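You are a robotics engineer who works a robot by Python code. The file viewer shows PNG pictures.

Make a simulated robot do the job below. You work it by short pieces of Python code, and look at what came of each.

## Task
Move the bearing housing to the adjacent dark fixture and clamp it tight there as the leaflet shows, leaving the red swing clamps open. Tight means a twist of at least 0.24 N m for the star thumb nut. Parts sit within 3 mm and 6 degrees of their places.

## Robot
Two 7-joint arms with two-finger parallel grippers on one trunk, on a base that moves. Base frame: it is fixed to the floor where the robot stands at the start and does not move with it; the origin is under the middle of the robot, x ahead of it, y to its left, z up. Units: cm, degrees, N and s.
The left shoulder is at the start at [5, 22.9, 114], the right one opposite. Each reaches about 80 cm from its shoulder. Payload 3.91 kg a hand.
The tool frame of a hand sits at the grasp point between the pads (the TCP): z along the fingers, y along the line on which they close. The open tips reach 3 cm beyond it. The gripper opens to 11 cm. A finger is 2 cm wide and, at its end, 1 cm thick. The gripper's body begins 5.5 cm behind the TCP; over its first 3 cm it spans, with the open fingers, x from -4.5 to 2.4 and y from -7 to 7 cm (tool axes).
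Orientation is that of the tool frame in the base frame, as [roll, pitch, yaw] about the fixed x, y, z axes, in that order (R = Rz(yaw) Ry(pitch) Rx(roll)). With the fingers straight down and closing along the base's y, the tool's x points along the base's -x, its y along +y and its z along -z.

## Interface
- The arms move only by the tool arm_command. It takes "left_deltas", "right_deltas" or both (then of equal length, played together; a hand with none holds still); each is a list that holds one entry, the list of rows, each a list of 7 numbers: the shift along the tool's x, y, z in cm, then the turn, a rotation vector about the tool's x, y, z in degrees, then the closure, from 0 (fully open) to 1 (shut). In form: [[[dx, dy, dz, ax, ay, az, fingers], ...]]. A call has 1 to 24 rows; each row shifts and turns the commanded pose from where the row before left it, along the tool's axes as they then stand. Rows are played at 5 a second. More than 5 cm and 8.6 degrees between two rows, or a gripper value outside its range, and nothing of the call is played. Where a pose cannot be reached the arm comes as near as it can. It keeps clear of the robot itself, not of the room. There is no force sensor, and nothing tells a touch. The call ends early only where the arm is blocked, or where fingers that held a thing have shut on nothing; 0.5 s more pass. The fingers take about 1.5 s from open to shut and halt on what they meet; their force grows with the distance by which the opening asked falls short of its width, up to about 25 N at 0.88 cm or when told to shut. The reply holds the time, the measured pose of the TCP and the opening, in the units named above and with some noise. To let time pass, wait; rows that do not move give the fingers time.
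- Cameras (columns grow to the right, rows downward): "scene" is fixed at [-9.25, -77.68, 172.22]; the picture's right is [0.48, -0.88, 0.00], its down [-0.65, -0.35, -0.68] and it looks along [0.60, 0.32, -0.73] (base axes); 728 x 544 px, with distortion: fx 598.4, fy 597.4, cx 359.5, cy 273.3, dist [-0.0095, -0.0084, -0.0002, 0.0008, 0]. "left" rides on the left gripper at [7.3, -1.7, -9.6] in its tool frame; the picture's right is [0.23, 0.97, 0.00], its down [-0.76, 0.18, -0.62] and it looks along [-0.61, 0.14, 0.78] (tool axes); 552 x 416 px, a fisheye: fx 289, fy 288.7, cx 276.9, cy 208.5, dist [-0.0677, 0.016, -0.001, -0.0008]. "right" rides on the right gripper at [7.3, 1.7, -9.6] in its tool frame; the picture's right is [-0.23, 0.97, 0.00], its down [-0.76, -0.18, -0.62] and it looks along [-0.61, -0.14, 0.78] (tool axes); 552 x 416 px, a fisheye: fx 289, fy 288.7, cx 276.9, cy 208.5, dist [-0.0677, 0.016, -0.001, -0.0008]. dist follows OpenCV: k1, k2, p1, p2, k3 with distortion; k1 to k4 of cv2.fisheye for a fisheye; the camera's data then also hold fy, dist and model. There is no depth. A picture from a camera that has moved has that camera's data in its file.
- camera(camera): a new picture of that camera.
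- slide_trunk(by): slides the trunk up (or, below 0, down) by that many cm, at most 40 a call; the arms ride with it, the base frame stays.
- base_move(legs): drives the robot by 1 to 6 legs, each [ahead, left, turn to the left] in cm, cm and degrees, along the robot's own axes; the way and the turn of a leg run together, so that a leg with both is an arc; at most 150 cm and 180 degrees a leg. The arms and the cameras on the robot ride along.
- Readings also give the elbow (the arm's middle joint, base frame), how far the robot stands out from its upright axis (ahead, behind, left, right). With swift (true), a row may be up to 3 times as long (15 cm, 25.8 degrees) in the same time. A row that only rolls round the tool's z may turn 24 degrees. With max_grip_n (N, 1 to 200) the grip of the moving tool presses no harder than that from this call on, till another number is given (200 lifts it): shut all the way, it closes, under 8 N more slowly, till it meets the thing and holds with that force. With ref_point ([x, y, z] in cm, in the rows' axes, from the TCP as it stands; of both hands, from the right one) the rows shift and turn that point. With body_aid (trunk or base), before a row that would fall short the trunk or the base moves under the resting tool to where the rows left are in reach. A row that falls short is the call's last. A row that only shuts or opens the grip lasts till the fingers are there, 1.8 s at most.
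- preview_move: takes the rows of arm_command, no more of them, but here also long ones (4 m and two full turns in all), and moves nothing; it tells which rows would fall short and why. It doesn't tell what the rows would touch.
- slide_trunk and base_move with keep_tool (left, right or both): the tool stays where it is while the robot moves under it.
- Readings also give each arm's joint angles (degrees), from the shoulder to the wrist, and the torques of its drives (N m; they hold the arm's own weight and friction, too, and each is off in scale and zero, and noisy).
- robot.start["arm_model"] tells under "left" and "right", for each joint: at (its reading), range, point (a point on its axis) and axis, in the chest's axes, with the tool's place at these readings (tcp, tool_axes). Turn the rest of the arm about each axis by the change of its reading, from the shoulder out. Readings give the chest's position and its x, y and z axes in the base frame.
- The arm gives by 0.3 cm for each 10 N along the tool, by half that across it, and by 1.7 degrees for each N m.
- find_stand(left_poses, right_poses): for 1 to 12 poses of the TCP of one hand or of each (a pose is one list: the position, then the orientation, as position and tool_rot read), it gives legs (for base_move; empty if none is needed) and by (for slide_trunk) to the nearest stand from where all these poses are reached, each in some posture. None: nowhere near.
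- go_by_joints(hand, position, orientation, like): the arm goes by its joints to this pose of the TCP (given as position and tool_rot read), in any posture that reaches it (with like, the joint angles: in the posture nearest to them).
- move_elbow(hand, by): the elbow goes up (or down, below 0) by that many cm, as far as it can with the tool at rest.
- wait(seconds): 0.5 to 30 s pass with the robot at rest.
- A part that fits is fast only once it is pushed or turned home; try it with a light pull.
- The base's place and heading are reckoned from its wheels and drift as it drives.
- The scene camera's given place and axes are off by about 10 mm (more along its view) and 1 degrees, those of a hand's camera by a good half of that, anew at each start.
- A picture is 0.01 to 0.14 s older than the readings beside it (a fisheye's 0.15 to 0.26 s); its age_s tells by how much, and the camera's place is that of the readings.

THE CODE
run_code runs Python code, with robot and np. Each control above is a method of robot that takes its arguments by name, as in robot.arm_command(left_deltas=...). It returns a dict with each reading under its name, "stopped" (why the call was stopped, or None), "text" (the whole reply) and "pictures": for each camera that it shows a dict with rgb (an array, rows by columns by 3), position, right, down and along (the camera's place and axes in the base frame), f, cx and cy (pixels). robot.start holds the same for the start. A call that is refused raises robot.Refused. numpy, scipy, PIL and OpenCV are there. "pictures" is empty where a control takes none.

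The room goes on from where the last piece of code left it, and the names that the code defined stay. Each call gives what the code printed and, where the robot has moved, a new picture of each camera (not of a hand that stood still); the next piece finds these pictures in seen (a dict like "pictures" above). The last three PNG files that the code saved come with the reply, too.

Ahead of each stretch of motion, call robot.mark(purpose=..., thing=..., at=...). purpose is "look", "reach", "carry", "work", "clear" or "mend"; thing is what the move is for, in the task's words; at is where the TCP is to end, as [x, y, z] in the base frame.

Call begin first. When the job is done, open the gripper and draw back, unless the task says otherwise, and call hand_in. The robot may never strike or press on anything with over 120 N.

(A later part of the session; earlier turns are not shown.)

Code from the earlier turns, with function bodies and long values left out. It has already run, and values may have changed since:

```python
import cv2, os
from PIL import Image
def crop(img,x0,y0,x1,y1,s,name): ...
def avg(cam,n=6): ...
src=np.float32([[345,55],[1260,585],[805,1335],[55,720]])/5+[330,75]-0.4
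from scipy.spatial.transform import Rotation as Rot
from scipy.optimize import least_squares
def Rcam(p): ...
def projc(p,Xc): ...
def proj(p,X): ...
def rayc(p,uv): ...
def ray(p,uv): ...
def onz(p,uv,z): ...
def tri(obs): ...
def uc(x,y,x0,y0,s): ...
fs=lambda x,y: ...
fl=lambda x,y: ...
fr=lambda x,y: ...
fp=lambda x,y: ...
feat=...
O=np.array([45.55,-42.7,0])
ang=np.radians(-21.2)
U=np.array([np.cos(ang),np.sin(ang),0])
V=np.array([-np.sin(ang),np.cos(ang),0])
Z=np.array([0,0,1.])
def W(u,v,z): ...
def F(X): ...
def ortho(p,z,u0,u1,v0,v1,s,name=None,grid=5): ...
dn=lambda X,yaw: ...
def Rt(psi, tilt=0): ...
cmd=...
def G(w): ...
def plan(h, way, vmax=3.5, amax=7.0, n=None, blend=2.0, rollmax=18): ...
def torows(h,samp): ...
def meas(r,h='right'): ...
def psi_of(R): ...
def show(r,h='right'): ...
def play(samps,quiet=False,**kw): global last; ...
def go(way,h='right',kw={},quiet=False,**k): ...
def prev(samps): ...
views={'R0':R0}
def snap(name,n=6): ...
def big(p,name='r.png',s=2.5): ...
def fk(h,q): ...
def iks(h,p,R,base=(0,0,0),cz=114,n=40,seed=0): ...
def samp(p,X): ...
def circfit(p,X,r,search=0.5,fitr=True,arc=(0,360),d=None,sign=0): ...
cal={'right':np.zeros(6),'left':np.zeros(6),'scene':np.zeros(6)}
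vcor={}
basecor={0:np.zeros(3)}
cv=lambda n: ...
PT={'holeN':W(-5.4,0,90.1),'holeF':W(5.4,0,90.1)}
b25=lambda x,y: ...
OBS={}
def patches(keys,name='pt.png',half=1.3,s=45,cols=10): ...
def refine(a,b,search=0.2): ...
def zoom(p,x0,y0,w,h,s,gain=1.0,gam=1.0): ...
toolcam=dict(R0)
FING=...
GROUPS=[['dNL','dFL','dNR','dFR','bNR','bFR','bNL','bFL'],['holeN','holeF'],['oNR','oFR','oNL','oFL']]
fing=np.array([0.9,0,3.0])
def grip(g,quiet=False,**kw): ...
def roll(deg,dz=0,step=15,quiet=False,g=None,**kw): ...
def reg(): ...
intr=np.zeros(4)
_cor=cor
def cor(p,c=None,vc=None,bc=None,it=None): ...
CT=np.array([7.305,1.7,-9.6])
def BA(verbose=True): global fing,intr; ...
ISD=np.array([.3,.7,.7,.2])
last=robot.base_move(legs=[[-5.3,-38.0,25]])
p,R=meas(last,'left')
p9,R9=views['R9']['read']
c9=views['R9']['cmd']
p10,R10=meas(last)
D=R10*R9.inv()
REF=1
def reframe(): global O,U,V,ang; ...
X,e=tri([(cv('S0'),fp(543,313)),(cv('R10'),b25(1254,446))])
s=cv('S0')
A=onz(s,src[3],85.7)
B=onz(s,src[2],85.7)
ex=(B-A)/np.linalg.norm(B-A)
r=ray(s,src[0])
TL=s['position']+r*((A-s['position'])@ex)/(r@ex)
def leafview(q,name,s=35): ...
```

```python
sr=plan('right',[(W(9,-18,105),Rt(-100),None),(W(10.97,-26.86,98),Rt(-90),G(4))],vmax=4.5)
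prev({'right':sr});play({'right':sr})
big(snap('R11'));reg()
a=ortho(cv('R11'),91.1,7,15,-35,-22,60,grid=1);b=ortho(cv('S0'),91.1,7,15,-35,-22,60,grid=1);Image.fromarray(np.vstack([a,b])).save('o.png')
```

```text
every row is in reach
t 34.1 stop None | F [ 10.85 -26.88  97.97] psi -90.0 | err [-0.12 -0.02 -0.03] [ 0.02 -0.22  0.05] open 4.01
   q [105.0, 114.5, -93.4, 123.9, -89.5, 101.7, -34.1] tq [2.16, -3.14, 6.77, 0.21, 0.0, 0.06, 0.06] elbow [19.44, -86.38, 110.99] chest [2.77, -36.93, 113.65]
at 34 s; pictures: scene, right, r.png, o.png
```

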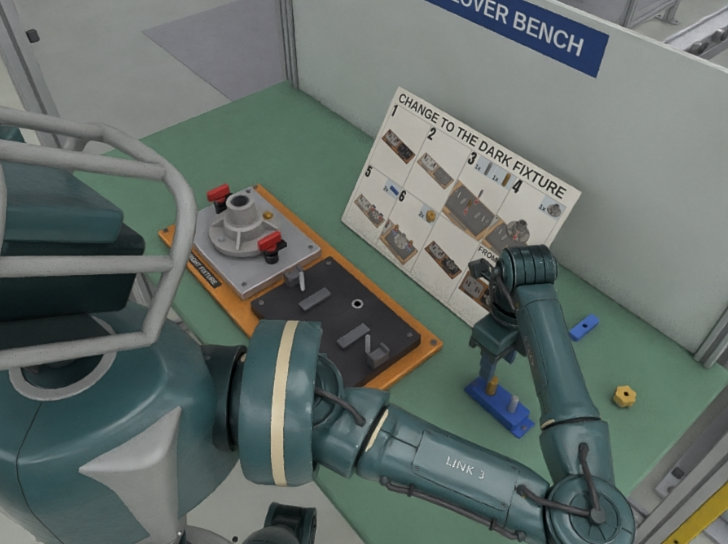

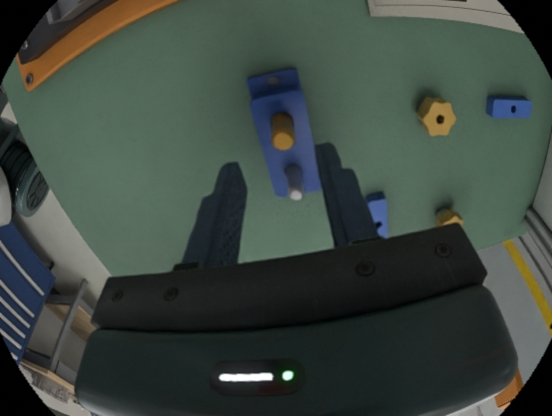

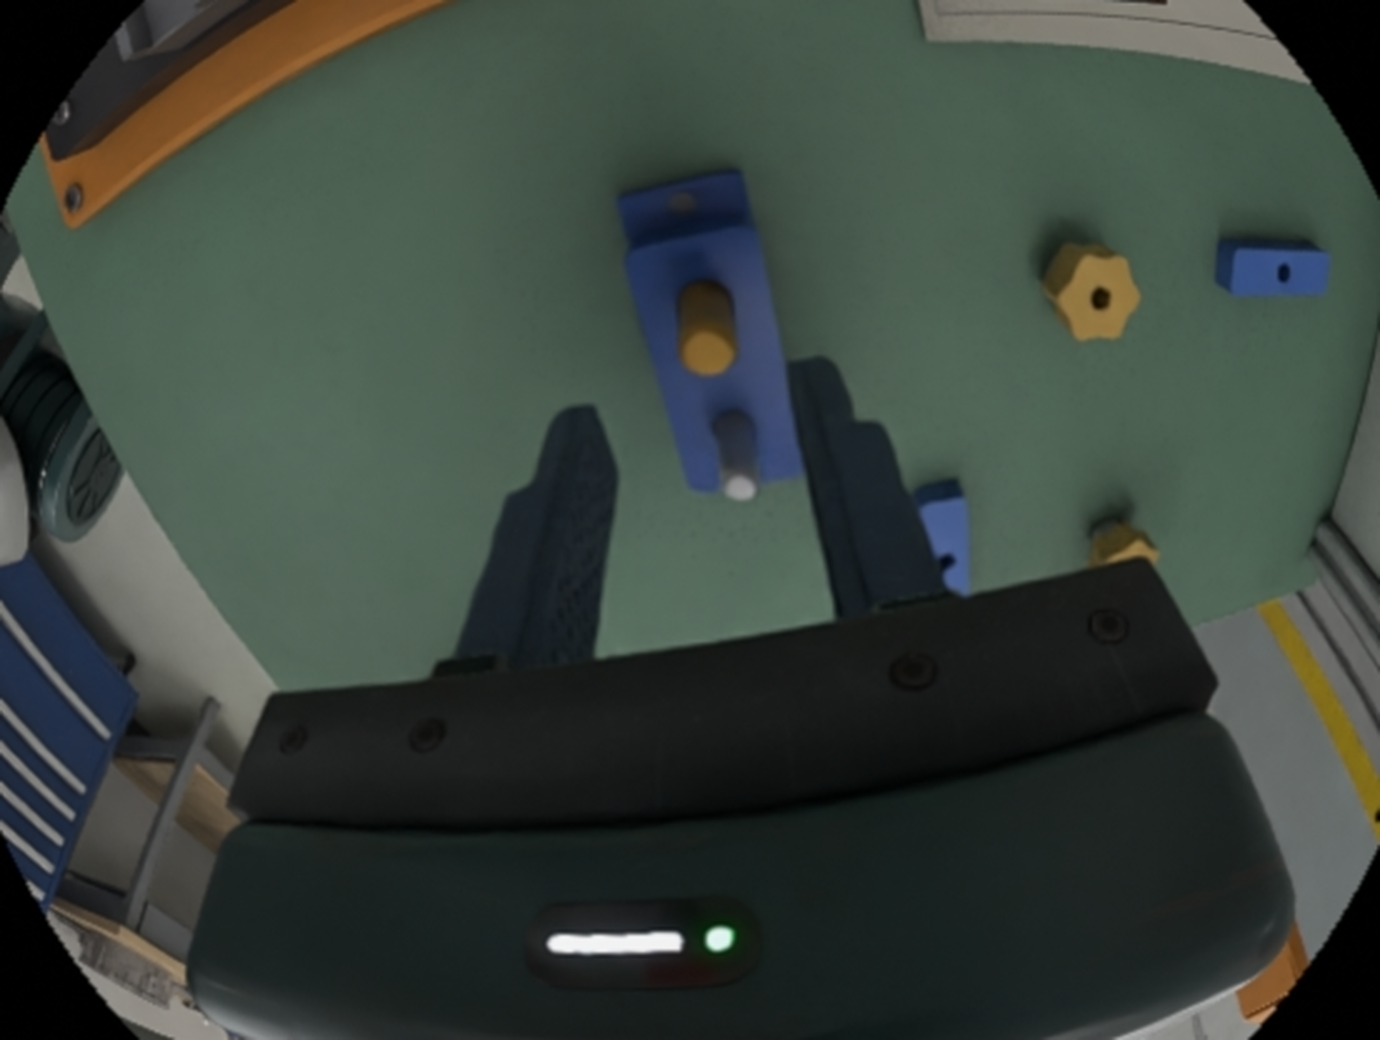

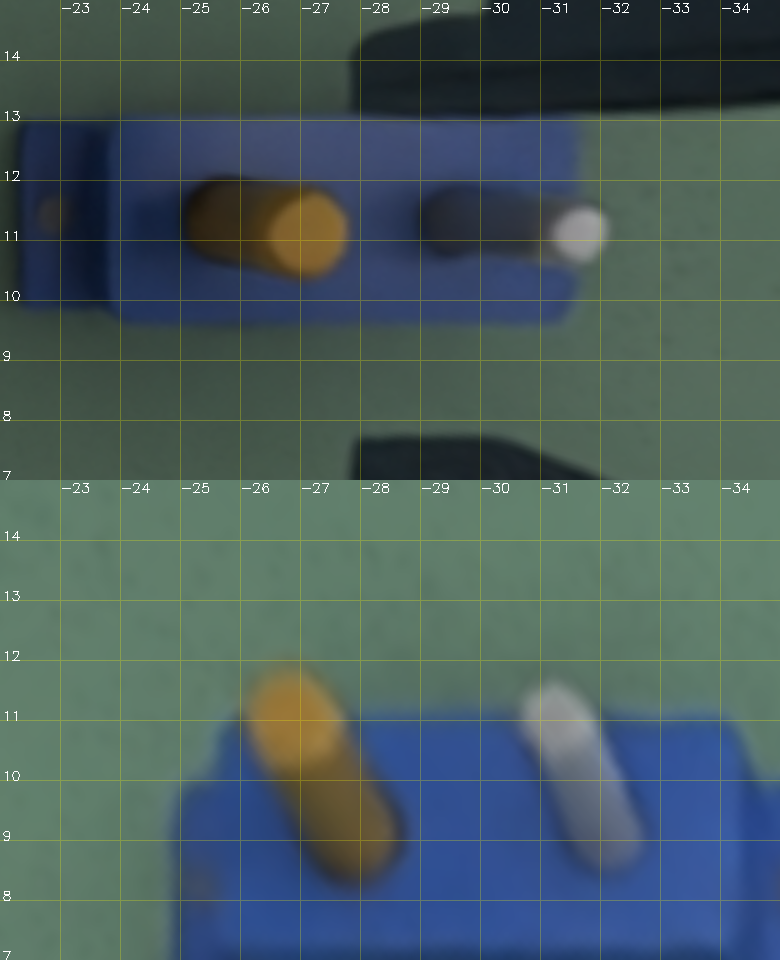

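```python
for k in ['brass','steel','strap1','nut2']:
    for p,uv in feat[k]: OBS[(p['name'],k)]=uv
OBS[('S0','nut1')]=fp(543,313);OBS[('S0','strap2')]=fp(723,178)
for k,xy in dict(strap1=(1244,560),nut2=(1326,504),nut1=(1254,446)).items(): OBS[('R10',k)]=b25(*xy)
for k,xy in dict(strap2=(1284,273),nut1=(1100.5,298),oNR=(73,198),dNR=(62,112),strap1=(946,563)).items(): OBS[('R11',k)]=b25(*xy)
q=cv('R11')
OBS[('R11','brass')]=proj(q,W(11.09,-27.13,91.1))[0];OBS[('R11','steel')]=proj(q,W(11.1,-31.67,91.1))[0]
q=cv('S0')
OBS[('S0','brass')]=proj(q,W(11.13,-26.83,91.1))[0];OBS[('S0','steel')]=proj(q,W(11.1,-31.22,91.1))[0]
del OBS[('R0','brass')],OBS[('R0','steel')]
for k in ['brass','steel','strap1','nut2','nut1','strap2']: PT[k]=tri([(cv(a),uv) for (a,b),uv in OBS.items() if b==k])[0]
BA()
```

```text
S0 rms 0.13 vc None []
L0 rms 0.25 vc [ 0.   -0.    0.01  0.03  0.05 -0.01] []
R0 rms 0.27 vc [-0.02  0.09  0.02  0.03 -0.03 -0.03] []
R1 rms 0.20 vc [ 0.01  0.05 -0.05  0.02 -0.01  0.26] []
R2 rms 0.28 vc [-0.04 -0.05  0.04 -0.04  0.12  0.11] []
R4 rms 0.22 vc [ 0.04 -0.06 -0.02 -0.06 -0.12 -0.46] []
R5 rms 0.26 vc [-0.06  0.01  0.01  0.18 -0.07 -0.33] []
R6 rms 0.17 vc [ 0.07  0.06  0.05  0.06 -0.03  0.13] []
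R8 rms 0.11 vc [ 0.03  0.    0.    0.04 -0.06  0.09] []
R9 rms 0.19 vc [-0.03 -0.1  -0.01  0.01 -0.02  0.16] []
R10 rms 0.23 vc [-0.   -0.02  0.05  0.03 -0.02  0.07] []
R11 rms 0.06 vc [ 0.    0.02 -0.15  0.07 -0.   -0.05] []
fingers [-0.8  -0.28  0.89 -0.85 -0.06  0.67 -0.44  0.34 -0.59  0.19 -0.03  0.21 -0.01  0.08] [0.93 0.09 3.01] intr [-0.02  0.74  0.61 -0.01]
cost 77.36321688135234 intr sd [0.17 0.6  0.52 0.1 ]
right [-0.09  0.31 -1.02  0.22  0.09 -0.12] [0.03 0.04 0.1  0.12 0.16 0.09]
left [-0.06  0.33 -0.29  0.49  0.31  0.37] [0.16 0.19 0.16 0.22 0.2  0.17]
scene [ 0.06  0.98 -0.72  0.2  -0.24 -0.28] [0.27 0.28 0.25 0.14 0.14 0.12]
base {0: array([-0.34,  0.27, -0.3 ])} {0: array([0.1 , 0.1 , 0.12])}
holeN [-5.37 -0.04 89.9 ]; holeF [ 5.45 -0.04 89.9 ]; dNL [-7.68 11.11 90.08]; dFL [ 7.66 11.15 90.08]; dNR [ -7.58 -11.23  90.07]; dFR [  7.76 -11.19  90.07]; bNR [-7.67 16.87 90.06]; bFR [ 7.66 16.9  90.06]; bNL [-7.73 39.22 90.06]; bFL [ 7.6  39.27 90.06]; oNR [-10.98 -13.95  87.81]; oFR [ 11.1  -13.89  87.81]; oNL [-11.1   41.93  87.81]; oFL [10.98 41.99 87.81]; brass [ 11.11 -26.9   91.37]; steel [ 11.11 -31.31  91.4 ]; strap1 [ 18.54 -40.04  87.03]; nut2 [ 27.28 -41.48  88.32]; nut1 [ 24.23 -28.35  88.41]; strap2 [ 35.   -28.38  87.06] [0.08 0.08 0.09]
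at 34 s; pictures: none, as the robot has not moved
```

```python
def toolortho(p,z,name=None,half=3,s=80,gain=1.4,cx=0,cy=0,grid=0.5):
    # plane z=const in the tool frame; picture up = tool +x, right = tool +y
    q=cor(toolcam);xs=np.arange(half,-half,-1/s)+cx;ys=np.arange(-half,half,1/s)+cy;YY,XX=np.meshgrid(ys,xs)
    uv=proj(q,np.c_[XX.ravel(),YY.ravel(),np.full(XX.size,z)]).astype(np.float32)
    im=cv2.remap(p['rgb'],uv[:,0].reshape(XX.shape),uv[:,1].reshape(XX.shape),cv2.INTER_CUBIC);im=np.clip(im*gain,0,255).astype(np.uint8);im2=im.copy()
    for k in np.arange(-half,half,grid):
        i=int(round((k+half)*s));c=(255,0,0) if abs(k)<1e-6 else (255,255,0);cv2.line(im2,(0,i),(im.shape[1],i),c);cv2.line(im2,(i,0),(i,im.shape[0]),c)
    im=cv2.addWeighted(im,.7,im2,.3,0)
    if name: Image.fromarray(im).save(name)
    return im
def overlay(p,q,curves,x0,y0,w,h,s,gain=1.4,name=None):
    im=zoom(p,x0,y0,w,h,s,gain)
    for X,c in curves:
        for a in (proj(q,X)-[x0,y0]+.5)*s-.5: cv2.circle(im,(int(round(a[0])),int(round(a[1]))),1,c,-1)
    if name: Image.fromarray(im).save(name)
    return im
def ring(C,r,n=36): th=np.linspace(0,2*np.pi,n,endpoint=False);return np.array(C)+r*np.c_[np.cos(th),np.sin(th),0*th]
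go([(W(11.13,-26.9,92.5),Rt(-90),G(3.2))],vmax=2.5)
p=snap('R12');reg()
zt=last['right_position'][2]-91.4
a=toolortho(p,zt);b=overlay(p,cor(toolcam),[(ring([0,0,zt],.67),(255,0,0)),(ring([0,0,zt+3.3],.8),(0,255,0))],240,125,80,96,5)
Image.fromarray(np.hstack([a,b])).save('o.png')
```

```text
t 35.6 stop None | F [ 11.14 -26.76  92.44] psi -90.0 | err [ 0.01  0.14 -0.06] [-0.07 -0.19  0.05] open 3.14
   q [102.9, 115.1, -103.7, 123.5, -95.7, 91.2, -34.7] tq [1.21, -2.28, 6.94, 0.92, 0.01, 0.09, 0.03] elbow [19.2, -86.77, 110.86] chest [2.77, -36.86, 113.99]
at 36 s; pictures: scene, right, o.png
```

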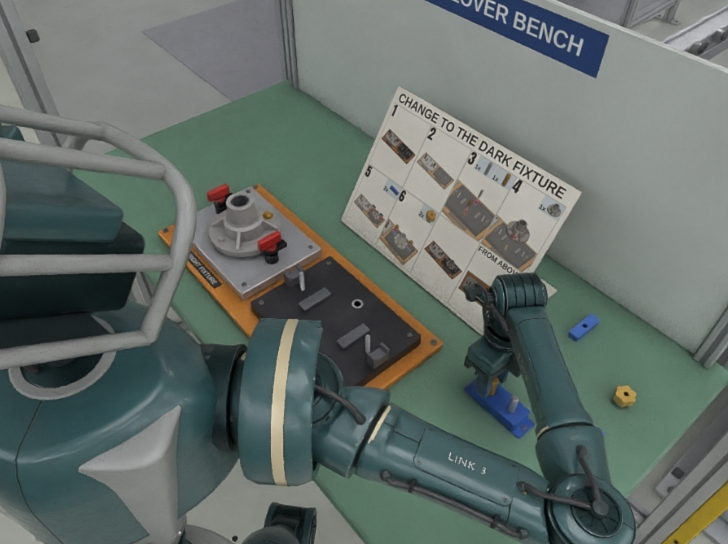

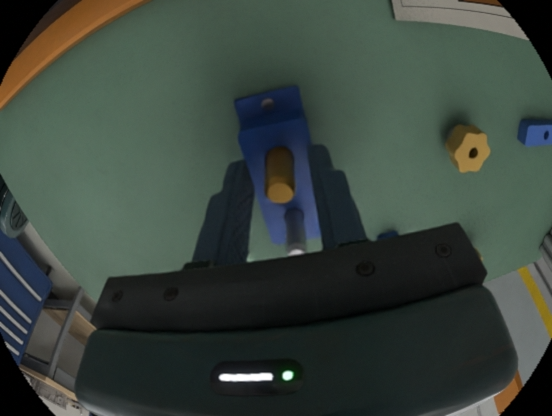

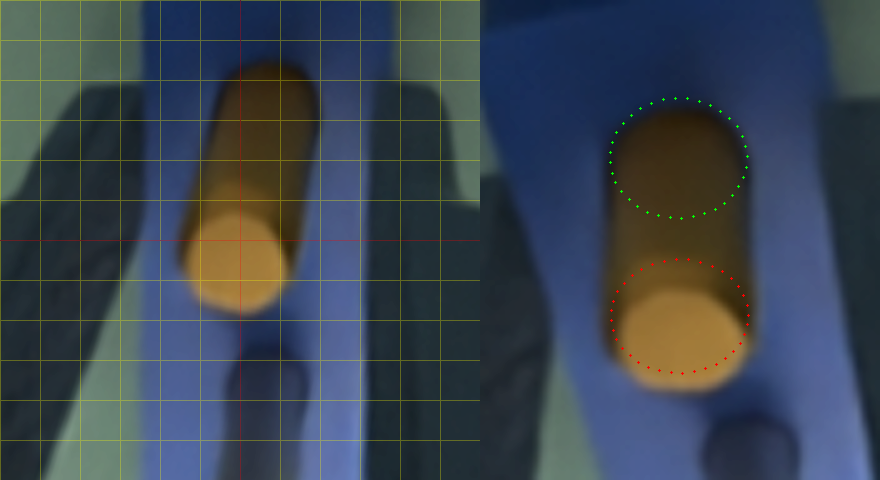

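```python
def toolcirc(p,C,r,search=0.3,sign=-1,arc=(0,360),fitr=True):
    q=cor(toolcam);q['rgb']=p['rgb'];q.pop('fl',None)
    global U,V
    u,v=U,V;U=np.array([1.,0,0]);V=np.array([0,1.,0])
    try: out=circfit(q,np.array(C,float),r,search,sign=sign,arc=arc,fitr=fitr)
    finally: U,V=u,v
    return out
def obs_circ(a,b,r,sign,search=0.3,X=None):
    q=cv(a);C,rr,s=circfit(q,PT[b] if X is None else X,r,search,sign=sign);OBS[(a,b)]=proj(q,C)[0];print(a,b,F(C),round(rr,2),round(s,1))
obs_circ('R12','brass',.64,-1);obs_circ('R11','brass',.64,-1);obs_circ('R11','steel',.44,-1)
for a in ['R11','R12']:
    obs_circ(a,'nut1',.42,1);obs_circ(a,'strap2',.45,1,.5)
BA(False);print(vcor['R11'],vcor['R12'])
def truetool(q):
    tc=cor(toolcam);R=Rcam(q)@Rcam(tc).T;return q['position']-R@tc['position'],Rot.from_matrix(R)
t,R=truetool(cv('R12'));print(F(t),'pin top in tool',R.inv().apply(PT['brass']-t))
grip(1)
p=snap('R13');reg();zt=R.inv().apply(PT['brass']-t)[2];print(toolcirc(p,[-.2,0,zt],.64))
toolortho(p,zt,'o.png')
```

```text
R12 brass [ 11.24 -27.03  91.37] 0.61 4.3
R11 brass [ 11.12 -26.92  91.37] 0.62 4.2
R11 steel [ 11.12 -31.32  91.4 ] 0.41 6.0
R11 nut1 [ 24.21 -28.37  88.41] 0.39 7.6
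R11 strap2 [ 34.97 -28.36  87.06] 0.42 6.4
R12 nut1 [ 24.5  -28.49  88.41] 0.41 7.3
R12 strap2 [ 35.3  -28.47  87.06] 0.44 5.8
cost 78.83227643852697 intr sd [0.17 0.6  0.51 0.1 ]
right [-0.1   0.3  -1.02  0.23  0.11 -0.14] [0.03 0.04 0.1  0.12 0.16 0.09]
left [-0.06  0.34 -0.3   0.5   0.32  0.34] [0.16 0.19 0.16 0.22 0.2  0.17]
scene [ 0.08  0.91 -0.75  0.18 -0.25 -0.32] [0.27 0.27 0.24 0.14 0.14 0.12]
base {0: array([-0.32,  0.23, -0.28])} {0: array([0.1 , 0.1 , 0.11])}
holeN [-5.33 -0.08 89.92]; holeF [ 5.49 -0.06 89.92]; dNL [-7.64 11.07 90.1 ]; dFL [ 7.69 11.13 90.1 ]; dNR [ -7.52 -11.26  90.09]; dFR [  7.82 -11.22  90.09]; bNR [-7.63 16.83 90.08]; bFR [ 7.69 16.87 90.08]; bNL [-7.72 39.17 90.08]; bFL [ 7.6  39.24 90.08]; oNR [-10.92 -13.99  87.83]; oFR [ 11.16 -13.91  87.83]; oNL [-11.09  41.89  87.83]; oFL [10.98 41.96 87.83]; brass [ 11.18 -26.93  91.42]; steel [ 11.19 -31.33  91.44]; strap1 [ 18.63 -40.06  87.07]; nut2 [ 27.37 -41.49  88.38]; nut1 [ 24.31 -28.37  88.47]; strap2 [ 35.1  -28.38  87.07] [0.08 0.08 0.09]
[ 0.04 -0.   -0.11  0.02 -0.06 -0.03] [-0.05  0.03 -0.06  0.06  0.05 -0.01]
[ 11.22 -26.69  92.39] pin top in tool [-0.25 -0.04  0.97]
t 36.4 stop None | F [ 11.14 -26.76  92.45] psi -90.0 | err [ 0.01  0.14 -0.05] [ 0.02 -0.22  0.05] open 1.5
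   q [102.9, 115.1, -103.7, 123.5, -95.7, 91.1, -34.7] tq [1.48, -2.28, 6.77, 1.14, -0.07, -0.01, 0.04] elbow [19.2, -86.77, 110.86] chest [2.77, -36.86, 113.99]
(array([-0.24, -0.  ,  0.97]), np.float64(0.6168102537897374), np.float64(4.961972713470459))
at 36 s; pictures: scene, right, o.png
```

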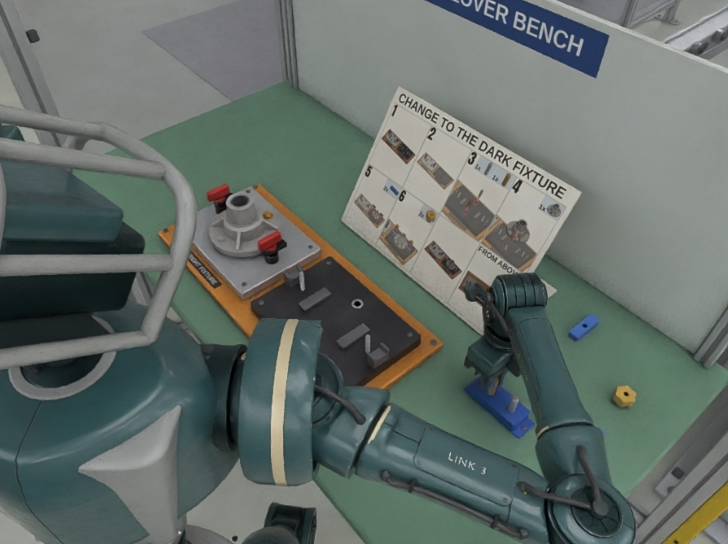

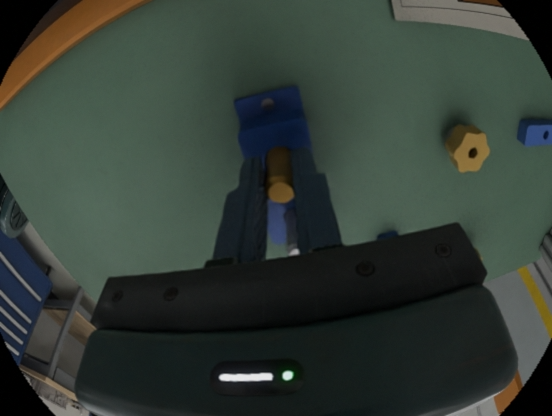

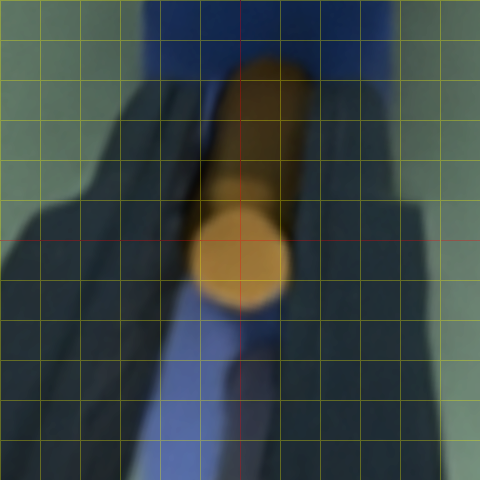

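```python
hn=F(PT['holeN'])
robot.mark(purpose='carry',thing='brass locating pin',at=list(W(hn[0],hn[1]+.24,94)))
c=cmd['right']['p']
s1=plan('right',[(c+Z*3.2,None,None)],vmax=1.0,n=5)
sv=dict(cmd['right']);cmd['right']=dict(p=s1[-1][0],R=s1[-1][1],g=1.)
s2=plan('right',[(c+Z*6,None,None),(W(7,-20,103),None,None),(W(-4.5,-3,102),None,None),(W(hn[0],hn[1]+.24,98),None,None)],vmax=3.5,blend=1.5)
cmd['right']=sv;print(len(s1+s2));prev({'right':s1+s2});play({'right':s1+s2})
p=snap('R14');reg();big(p);print(toolcirc(p,[-.2,0,zt],.62))
overlay(p,cor(toolcam),[(ring([-.24,0,zt],.62),(255,0,0)),(ring([-.24,0,zt+5],.75),(0,255,0))],235,100,90,110,8,1.8,'o.png');
```

```text
18
every row is in reach
t 40.4 stop None | F [-5.3   0.27 97.85] psi -90.1 | err [ 0.02  0.1  -0.15] [-0.07 -0.19 -0.05] open 1.5
   q [97.0, 55.9, -91.3, 133.6, -84.2, 90.6, 34.1] tq [11.91, 0.05, 6.31, -0.58, -0.14, -0.12, 0.03] elbow [44.49, -70.06, 116.54] chest [2.82, -36.87, 113.96]
(array([-0.27,  0.  ,  0.97]), np.float64(0.5993082206921314), np.float64(1.9457899332046509))
at 40 s; pictures: scene, right, r.png, o.png
```

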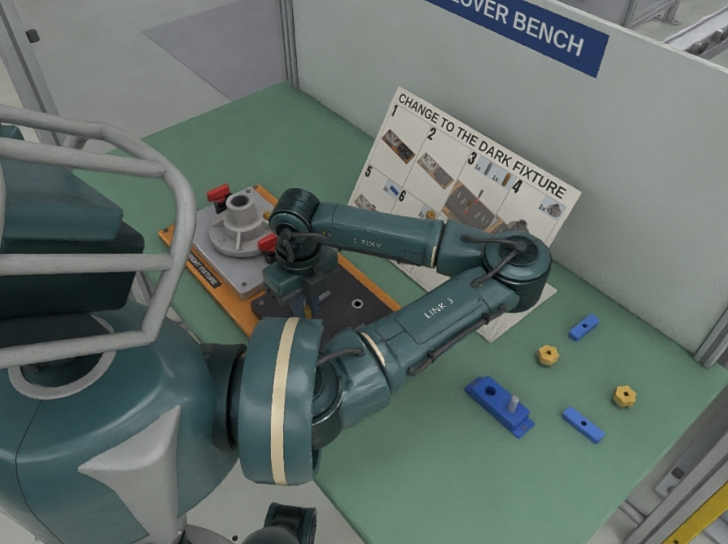

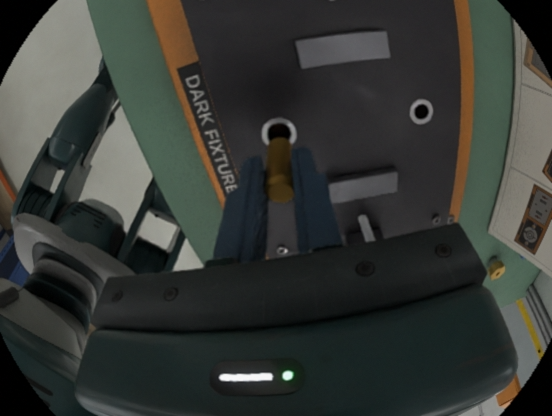

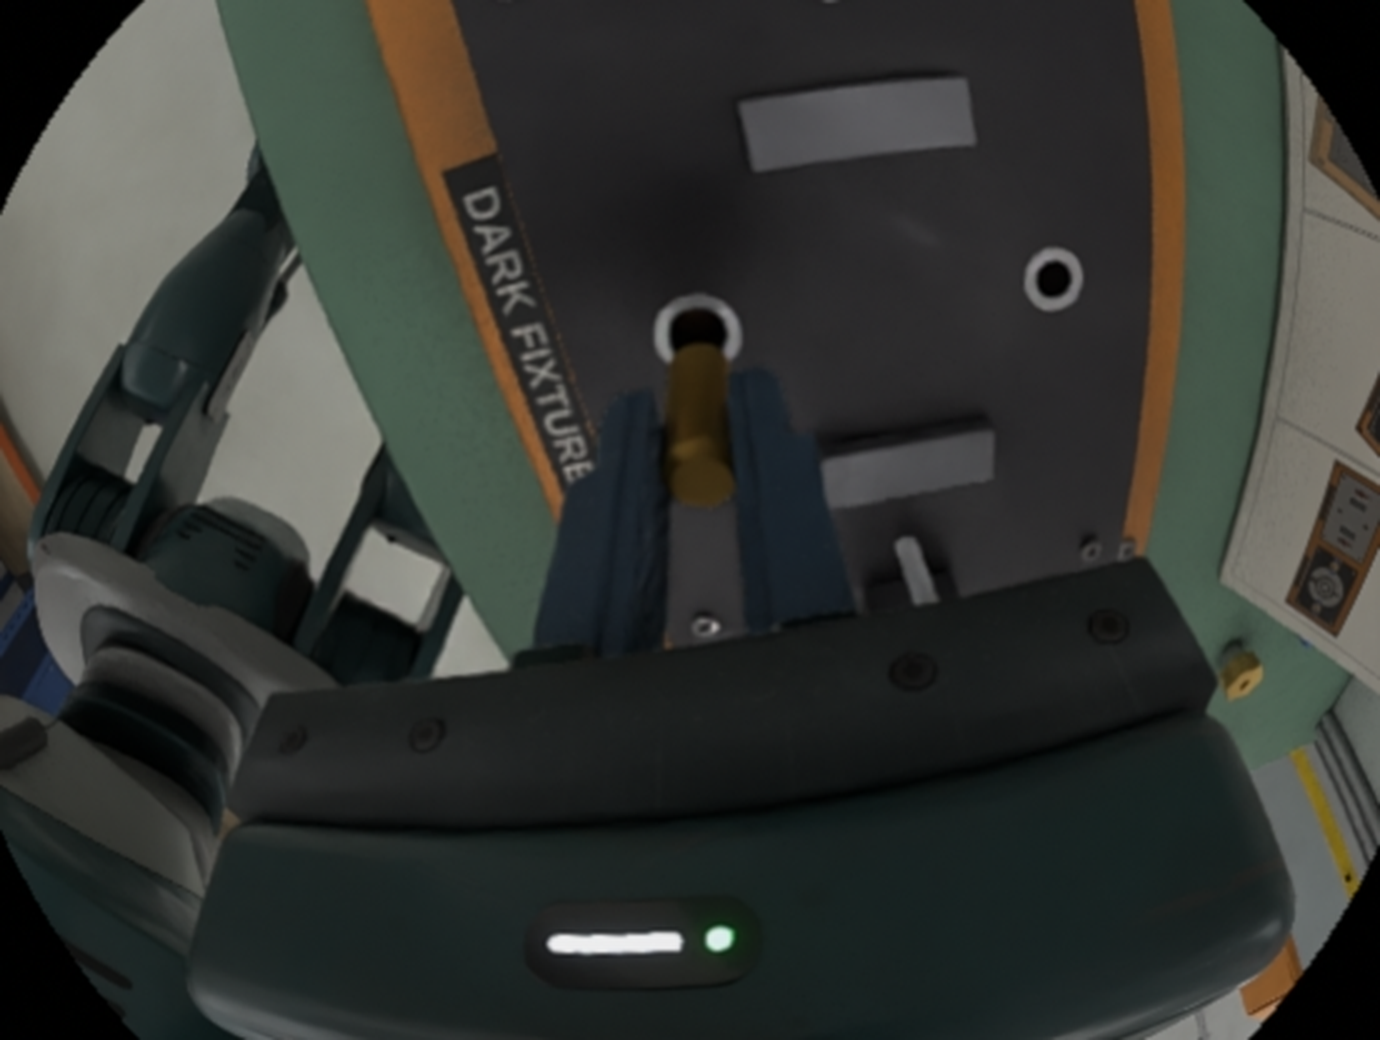

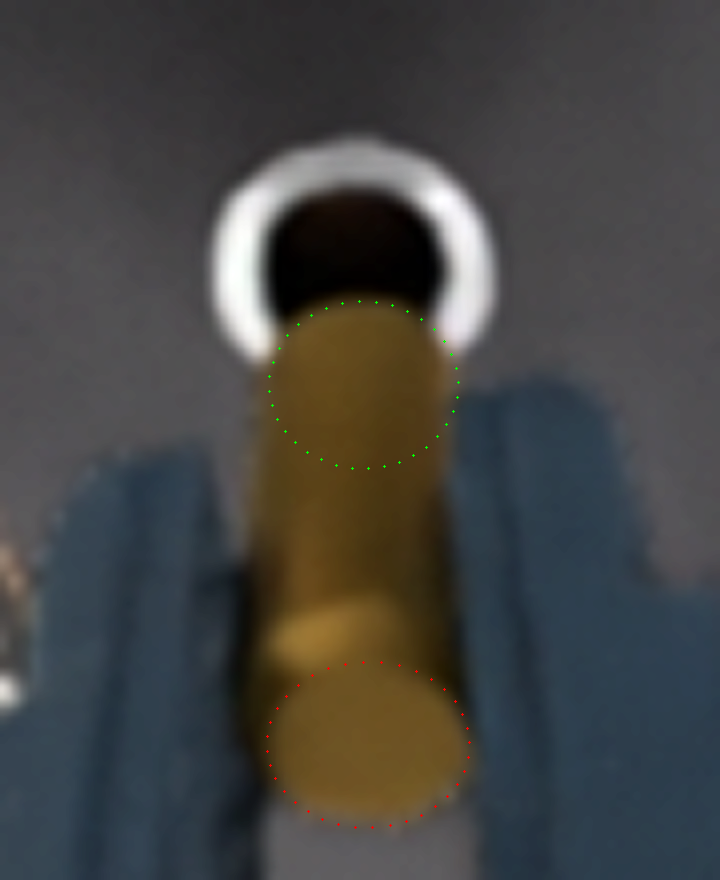

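```python
def pnp(n,extra=[]):
    l=[(PT[b],uv) for (a,b),uv in OBS.items() if a==n]+extra;X=np.array([a for a,_ in l]);uv=np.array([b for _,b in l])
    f=lambda x:np.r_[(proj(cor(views[n],vc=x),X)-uv).ravel()/0.3,x/np.r_[[.1]*3,.1,.1,.25]]
    s=least_squares(f,np.zeros(6));vcor[n]=s.x;t,R=truetool(cv(n));c=views[n]['cmd']
    print(n,'res',s.fun[:-6]*.3,'vc',s.x,'\n  true tool',F(t),'psi %.2f'%psi_of(R),'minus cmd',F(t)-F(c['p']),'tilt',F(O+R.apply([0,0,1]))[:2]*57.3);return t,R
def obs_circ(a,b,r,sign,search=0.3,X=None,arc=(0,360)):
    q=cv(a);C,rr,s=circfit(q,PT[b] if X is None else X,r,search,sign=sign,arc=arc);OBS[(a,b)]=proj(q,C)[0];print(a,b,F(C),round(rr,2),round(s,1))
obs_circ('R14','holeF',1.03,-1);obs_circ('R14','holeN',1.23,-1,arc=(-45,205))
print(circfit(cv('R14'),PT['holeN'],.8,.3,sign=1,arc=(-20,190))[1],circfit(cv('R14'),PT['holeF'],.6,.3,sign=1)[1])
for k,xy in dict(dNR=(705,626),dFR=(1091,550),nut1=(1245,684)).items(): OBS[('R14',k)]=b25(*xy)
t,R=pnp('R14');print('hole in tool',R.inv().apply(PT['holeN']-t),'pin bottom - hole',F(t+R.apply([-.25,0,6.2]))-F(PT['holeN']))
```

```text
R14 holeF [ 5.51  0.27 89.92] 1.01 7.4
R14 holeN [-5.16  0.25 89.92] 1.21 7.1
0.8146150333975097 0.5994520939440715
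R14 res [-0.    0.28 -0.35  0.01  0.1  -0.19  0.31  0.2   0.03 -0.14] vc [-0.21 -0.14  0.2  -0.08  0.02  0.09] 
  true tool [-5.28  0.02 97.95] psi -89.90 minus cmd [ 0.05 -0.14 -0.05] tilt [0.23 0.04]
hole in tool [-0.1  -0.08  8.03] pin bottom - hole [ 0.08 -0.15  1.83]
at 40 s; pictures: none, as the robot has not moved
```

```python
X,e=tri([(cv('R8'),b25(299,283)),(cv('R9'),b25(403,83)),(cv('R1'),b25(843,294)),(cv('R6'),b25(812,3))]);print('bright pin top',F(X),e)
def jac(r,h='right'):
    q=np.array(r[h+'_joint angles']);a,b,_=fk(h,q);J=np.zeros((6,7));Rb=np.array(r['chest axes']).T;Rf=np.array([U,V,Z])@Rb
    for i in range(7):
        d=q.copy();d[i]+=.01;a2,b2,_=fk(h,d);J[:3,i]=Rf@(a2-a)/100/np.radians(.01);J[3:,i]=Rf@Rot.from_matrix(b2@b.T).as_rotvec()/np.radians(.01)
    return J
def force(r,r0):
    J=jac(r);d=np.array(r['right_joint torques'])-r0['right_joint torques'];w=1/np.array([.6,.6,.4,.4,.12,.12,.05])
    return np.linalg.lstsq(J[:3].T*w[:,None],d*w,rcond=None)[0]
def nudge(du,dv,dz,dpsi=0,vmax=1.0,**k):
    c=cmd['right'];return go([(c['p']+du*U+dv*V+dz*Z,Rot.from_euler('z',dpsi,degrees=True)*c['R'],None)],vmax=vmax,**k)
r0=nudge(-.06,.15,-1.5)
snap('R15');reg();obs_circ('R15','holeF',1.03,-1,.5);obs_circ('R15','holeN',1.22,-1,.5,arc=(-20,190))
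t,R=pnp('R15');e=F(t+R.apply([-.25,0,6.2]))-F(PT['holeN']);print(e)
if np.hypot(*e[:2])<0.1:
    r=nudge(-e[0]*.7,-e[1]*.7,-1.6,vmax=.5);print('force',force(r,r0))
p=snap('R16');reg();print(toolcirc(p,[-.2,0,zt],.62))
overlay(p,cor(toolcam),[(ring([-.24,0,zt],.62),(255,0,0)),(ring([-.24,0,zt+5],.75),(0,255,0))],235,100,90,110,8,1.8,'o.png');
```

```text
bright pin top [ 5.45 28.03 92.26] [array([-0.5, -1.3]), array([-0.5, -0.7]), array([-1.7,  0.8]), array([-1.4, -1.5])]
t 41.4 stop None | F [-5.25  0.48 96.49] psi -90.0 | err [ 0.14  0.17 -0.01] [-0.04 -0.09  0.05] open 1.5
   q [95.0, 55.7, -92.5, 133.5, -87.0, 89.3, 34.1] tq [12.3, 0.19, 6.47, 0.03, -0.19, -0.04, 0.04] elbow [44.26, -69.59, 115.31] chest [2.81, -36.89, 113.96]
R15 holeF [ 5.47 -0.2  89.92] 1.03 7.4
R15 holeN [-5.32 -0.19 89.92] 1.21 6.4
R15 res [ 0.1  -0.08 -0.09  0.02] vc [ 0.03  0.12  0.03  0.03 -0.01  0.1 ] 
  true tool [-5.24  0.44 96.38] psi -89.87 minus cmd [ 0.15  0.12 -0.12] tilt [0.22 0.11]
[0.11 0.27 0.26]
(array([-0.25,  0.  ,  0.97]), np.float64(0.5957939492182138), np.float64(1.9583200216293335))
at 41 s; pictures: scene, right, o.png
```

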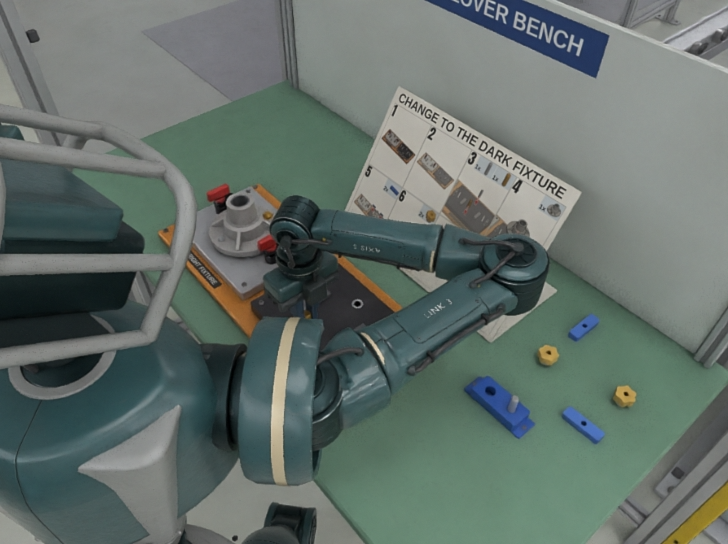

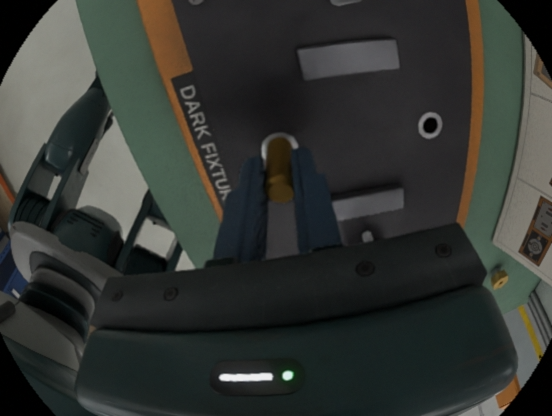

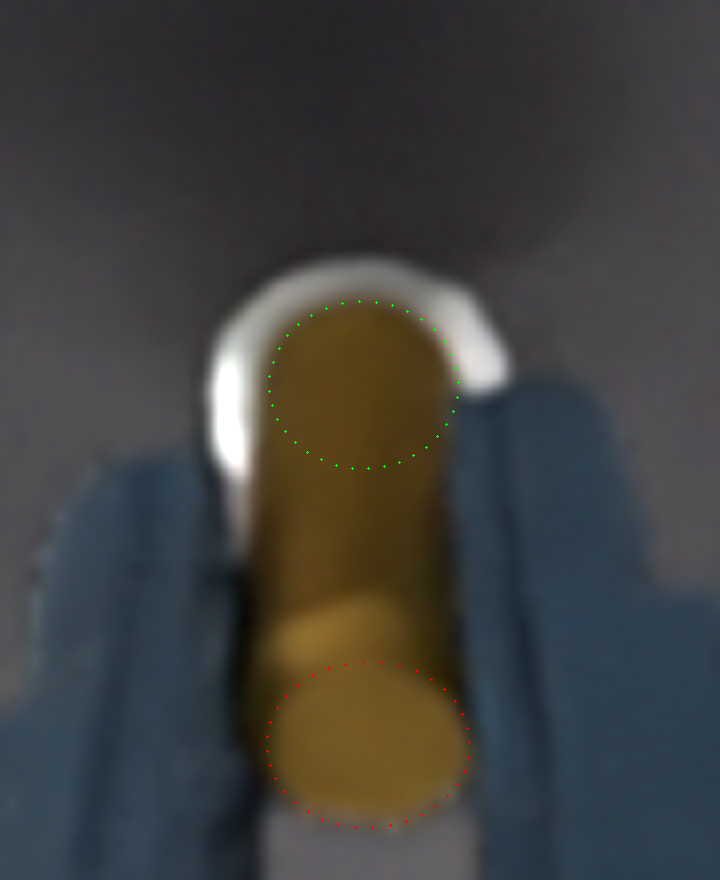

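```python
snap('R17');reg()
for n in ['R16','R17']:
    obs_circ(n,'holeF',1.03,-1,.5);obs_circ(n,'holeN',1.22,-1,.5,arc=(-20,190))
    t,R=pnp(n);e=F(t+R.apply([-.25,0,6.2]))-F(PT['holeN']);print(e,views[n]['position'],views[n]['age_s'])
print(views['R15']['position'])
```

```text
R16 holeF [ 5.47 -0.21 89.92] 1.03 7.4
R16 holeN [-5.32 -0.19 89.92] 1.21 6.3
R16 res [ 0.1  -0.09 -0.09  0.03] vc [ 0.03  0.12  0.03  0.03 -0.01  0.12] 
  true tool [-5.24  0.44 96.38] psi -89.86 minus cmd [ 0.15  0.12 -0.12] tilt [0.22 0.11]
[0.11 0.27 0.26] [ 44.2  -34.03 105.97] 0.165
R17 holeF [ 5.47 -0.2  89.92] 1.03 7.3
R17 holeN [-5.32 -0.19 89.92] 1.21 6.3
R17 res [ 0.1  -0.09 -0.09  0.02] vc [ 0.03  0.12  0.03  0.03 -0.01  0.11] 
  true tool [-5.24  0.44 96.38] psi -89.86 minus cmd [ 0.15  0.12 -0.12] tilt [0.22 0.11]
[0.11 0.27 0.26] [ 44.2  -34.03 105.97] 0.165
[ 44.2  -34.03 105.97]
at 41 s; pictures: none, as the robot has not moved
```

```python
def go(way,h='right',kw={},quiet=False,hold=0,**k):
    s=plan(h,way,**k);return play({h:s+[s[-1]]*hold},quiet=quiet,**kw)
r0=nudge(-.1,-.24,-0.05,hold=1)
snap('R18');reg();obs_circ('R18','holeF',1.03,-1,.5);obs_circ('R18','holeN',1.22,-1,.5,arc=(-20,190))
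t,R=pnp('R18');e=F(t+R.apply([-.25,0,6.2]))-F(PT['holeN']);print(e)
if np.hypot(*e[:2])<0.15:
    r=nudge(-e[0]*.5,-e[1]*.5,-1.4,vmax=.5,hold=1);print('force',force(r,r0))
p=snap('R19');reg();print(toolcirc(p,[-.2,0,zt],.62))
overlay(p,cor(toolcam),[(ring([-.24,0,zt],.62),(255,0,0)),(ring([-.24,0,zt+5],.75),(0,255,0))],235,100,90,110,8,1.8,'o.png');
```

```text
t 42.3 stop None | F [-5.49  0.19 96.34] psi -90.0 | err [-0.    0.12 -0.11] [ 0.02 -0.22  0.05] open 1.5
   q [95.1, 56.0, -92.3, 134.3, -86.9, 89.3, 34.6] tq [12.18, -0.03, 6.2, -0.52, -0.05, -0.03, -0.03] elbow [44.37, -70.04, 115.48] chest [2.81, -36.89, 113.96]
R18 holeF [ 5.59 -0.11 89.92] 1.03 7.0
R18 holeN [-5.25 -0.12 89.92] 1.23 6.1
R18 res [-0.04 -0.04 -0.01  0.02] vc [-0.05  0.05 -0.03  0.02  0.02 -0.  ] 
  true tool [-5.52  0.2  96.38] psi -90.02 minus cmd [-0.03  0.13 -0.07] tilt [0.21 0.15]
[-0.17  0.05  0.26]
(array([ 0.24, -0.04,  0.97]), np.float64(0.5592985670229134), np.float64(2.080030918121338))
at 42 s; pictures: scene, right, o.png
```

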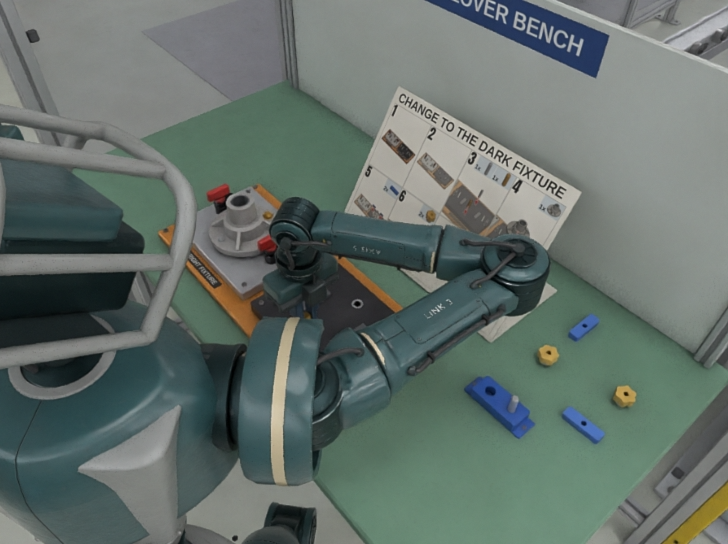

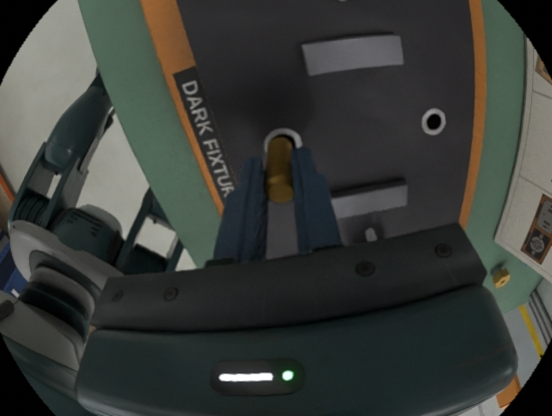

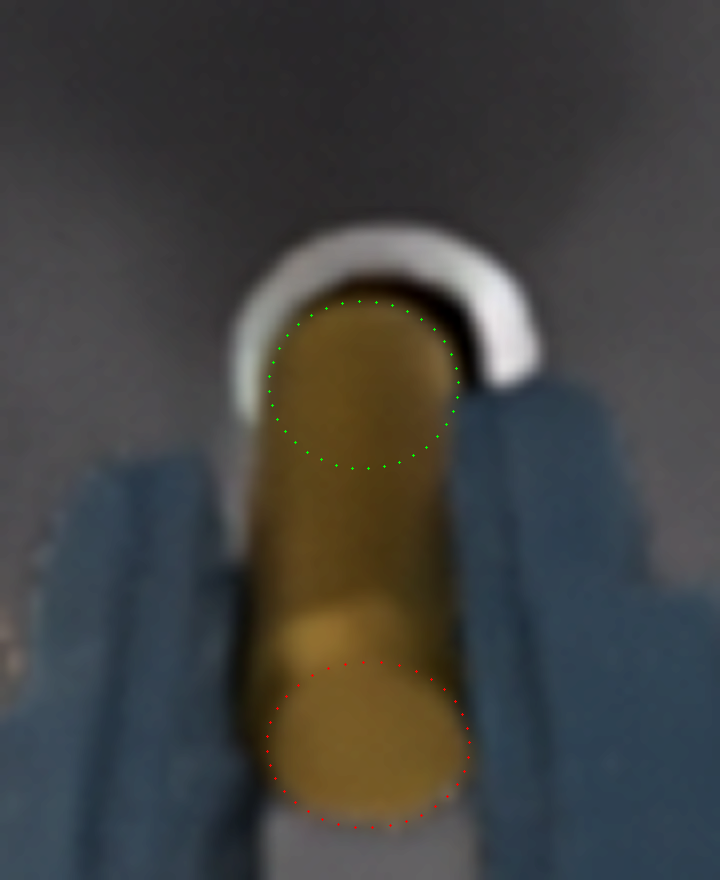

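```python
r=nudge(.06,-.03,-1.4,vmax=.5,hold=1);print('force',force(r,r0))
p=snap('R19');reg();obs_circ('R19','holeF',1.03,-1,.5);t,R=pnp('R19')
overlay(p,cor(toolcam),[(ring([-.24,0,zt],.62),(255,0,0)),(ring([-.24,0,zt+5],.75),(0,255,0))],235,100,90,110,8,1.8,'o.png');
```

```text
t 43.6 stop None | F [-5.36  0.07 94.97] psi -90.0 | err [ 0.07  0.03 -0.08] [-0.33 -0.3   0.05] open 1.5
   q [93.3, 55.7, -93.7, 134.2, -89.7, 88.5, 34.8] tq [12.02, -1.92, 6.68, 0.08, 0.07, -1.16, 0.02] elbow [44.67, -69.88, 114.7] chest [2.86, -37.03, 114.04]
force [-4.13  4.48 -1.05]
R19 holeF [ 5.62 -0.05 89.92] 1.03 7.2
R19 res [-0.06  0.01] vc [-0.08  0.01 -0.04  0.01  0.03 -0.09] 
  true tool [-5.33  0.12 94.88] psi -90.06 minus cmd [ 0.09  0.07 -0.17] tilt [ 0.62 -0.24]
at 44 s; pictures: scene, right, o.png
```

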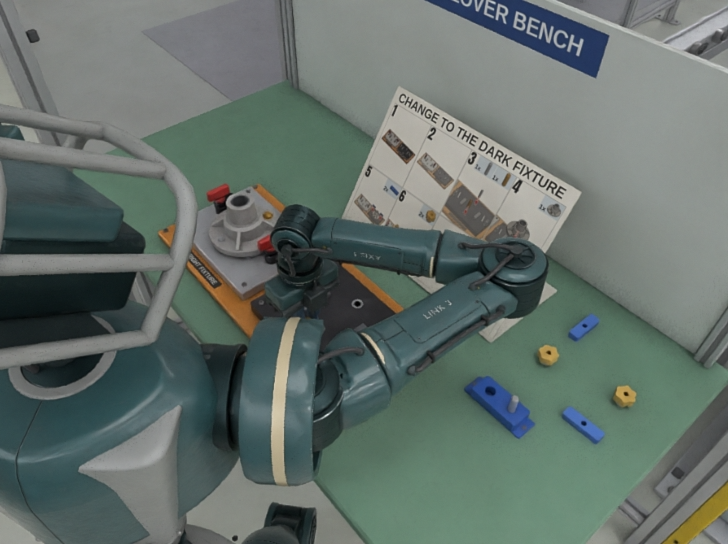

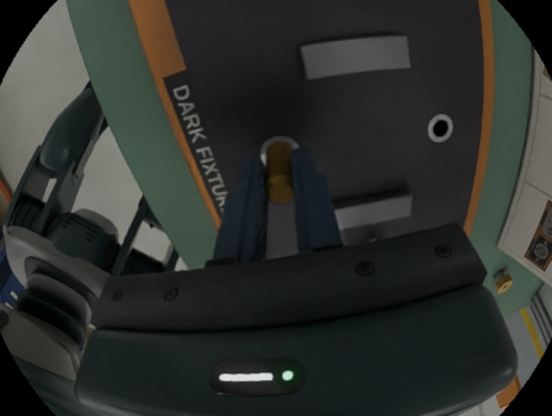

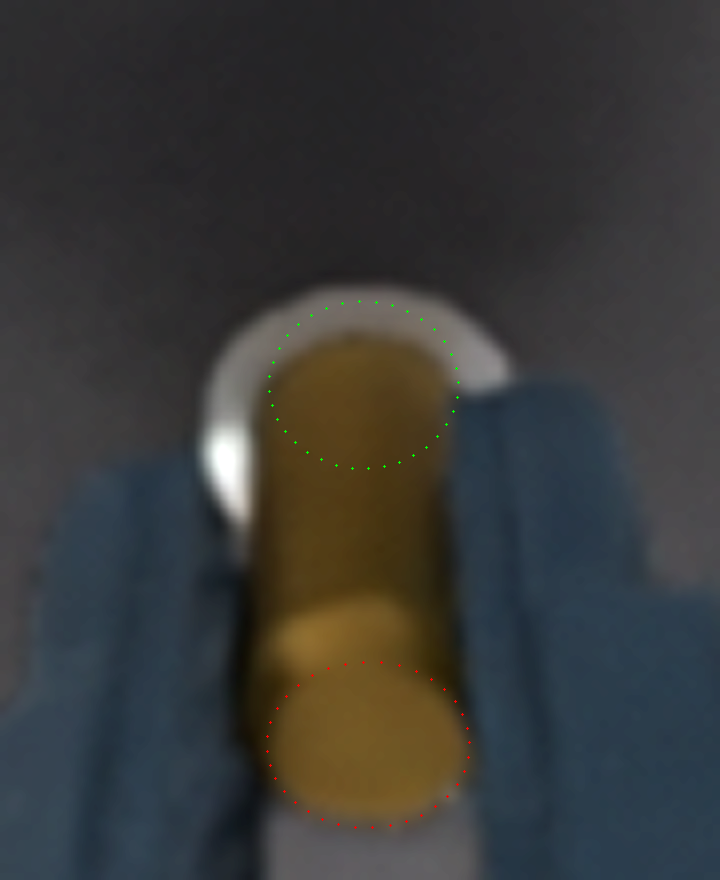

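```python
r=nudge(.08,-.08,-1.1,vmax=.5);f=force(r,r0);print('force',f)
while f[2]>-8 and cmd['right']['p'][2]>93.3:
    r=nudge(0,0,-.3);f=force(r,r0);print('force',f)
p=snap('R20');reg();obs_circ('R20','holeF',1.03,-1,.5);t,R=pnp('R20')
overlay(p,cor(toolcam),[(ring([-.24,0,zt],.62),(255,0,0))],235,100,90,110,8,1.8,'o.png');
```

```text
t 44.9 stop None | F [-5.3   0.07 93.75] psi -90.0 | err [ 0.05  0.11 -0.2 ] [-0.17 -0.15  0.05] open 1.5
   q [91.8, 55.9, -94.6, 134.0, -91.5, 87.3, 34.4] tq [12.04, -0.57, 6.88, -0.65, -0.35, -0.87, -0.02] elbow [44.6, -70.17, 114.63] chest [2.84, -37.02, 114.04]
force [-1.27  4.4  -1.2 ]
t 45.8 stop None | F [-5.31  0.07 93.74] psi -90.0 | err [0.04 0.1  0.09] [-0.2  -0.24  0.05] open 1.5
   q [91.7, 55.9, -94.5, 134.0, -91.7, 87.3, 34.5] tq [9.3, -1.32, 4.7, -0.83, -0.46, -1.04, -0.03] elbow [44.6, -70.17, 114.63] chest [2.84, -37.0, 114.0]
force [ -1.41   5.57 -11.18]
R20 holeF [ 5.55 -0.17 89.92] 1.04 6.7
R20 res [-0.02 -0.04] vc [ 0.    0.07 -0.05  0.03  0.    0.04] 
  true tool [-5.36  0.11 93.8 ] psi -89.92 minus cmd [-0.01  0.14  0.15] tilt [ 0.38 -0.04]
at 46 s; pictures: scene, right, o.png
```

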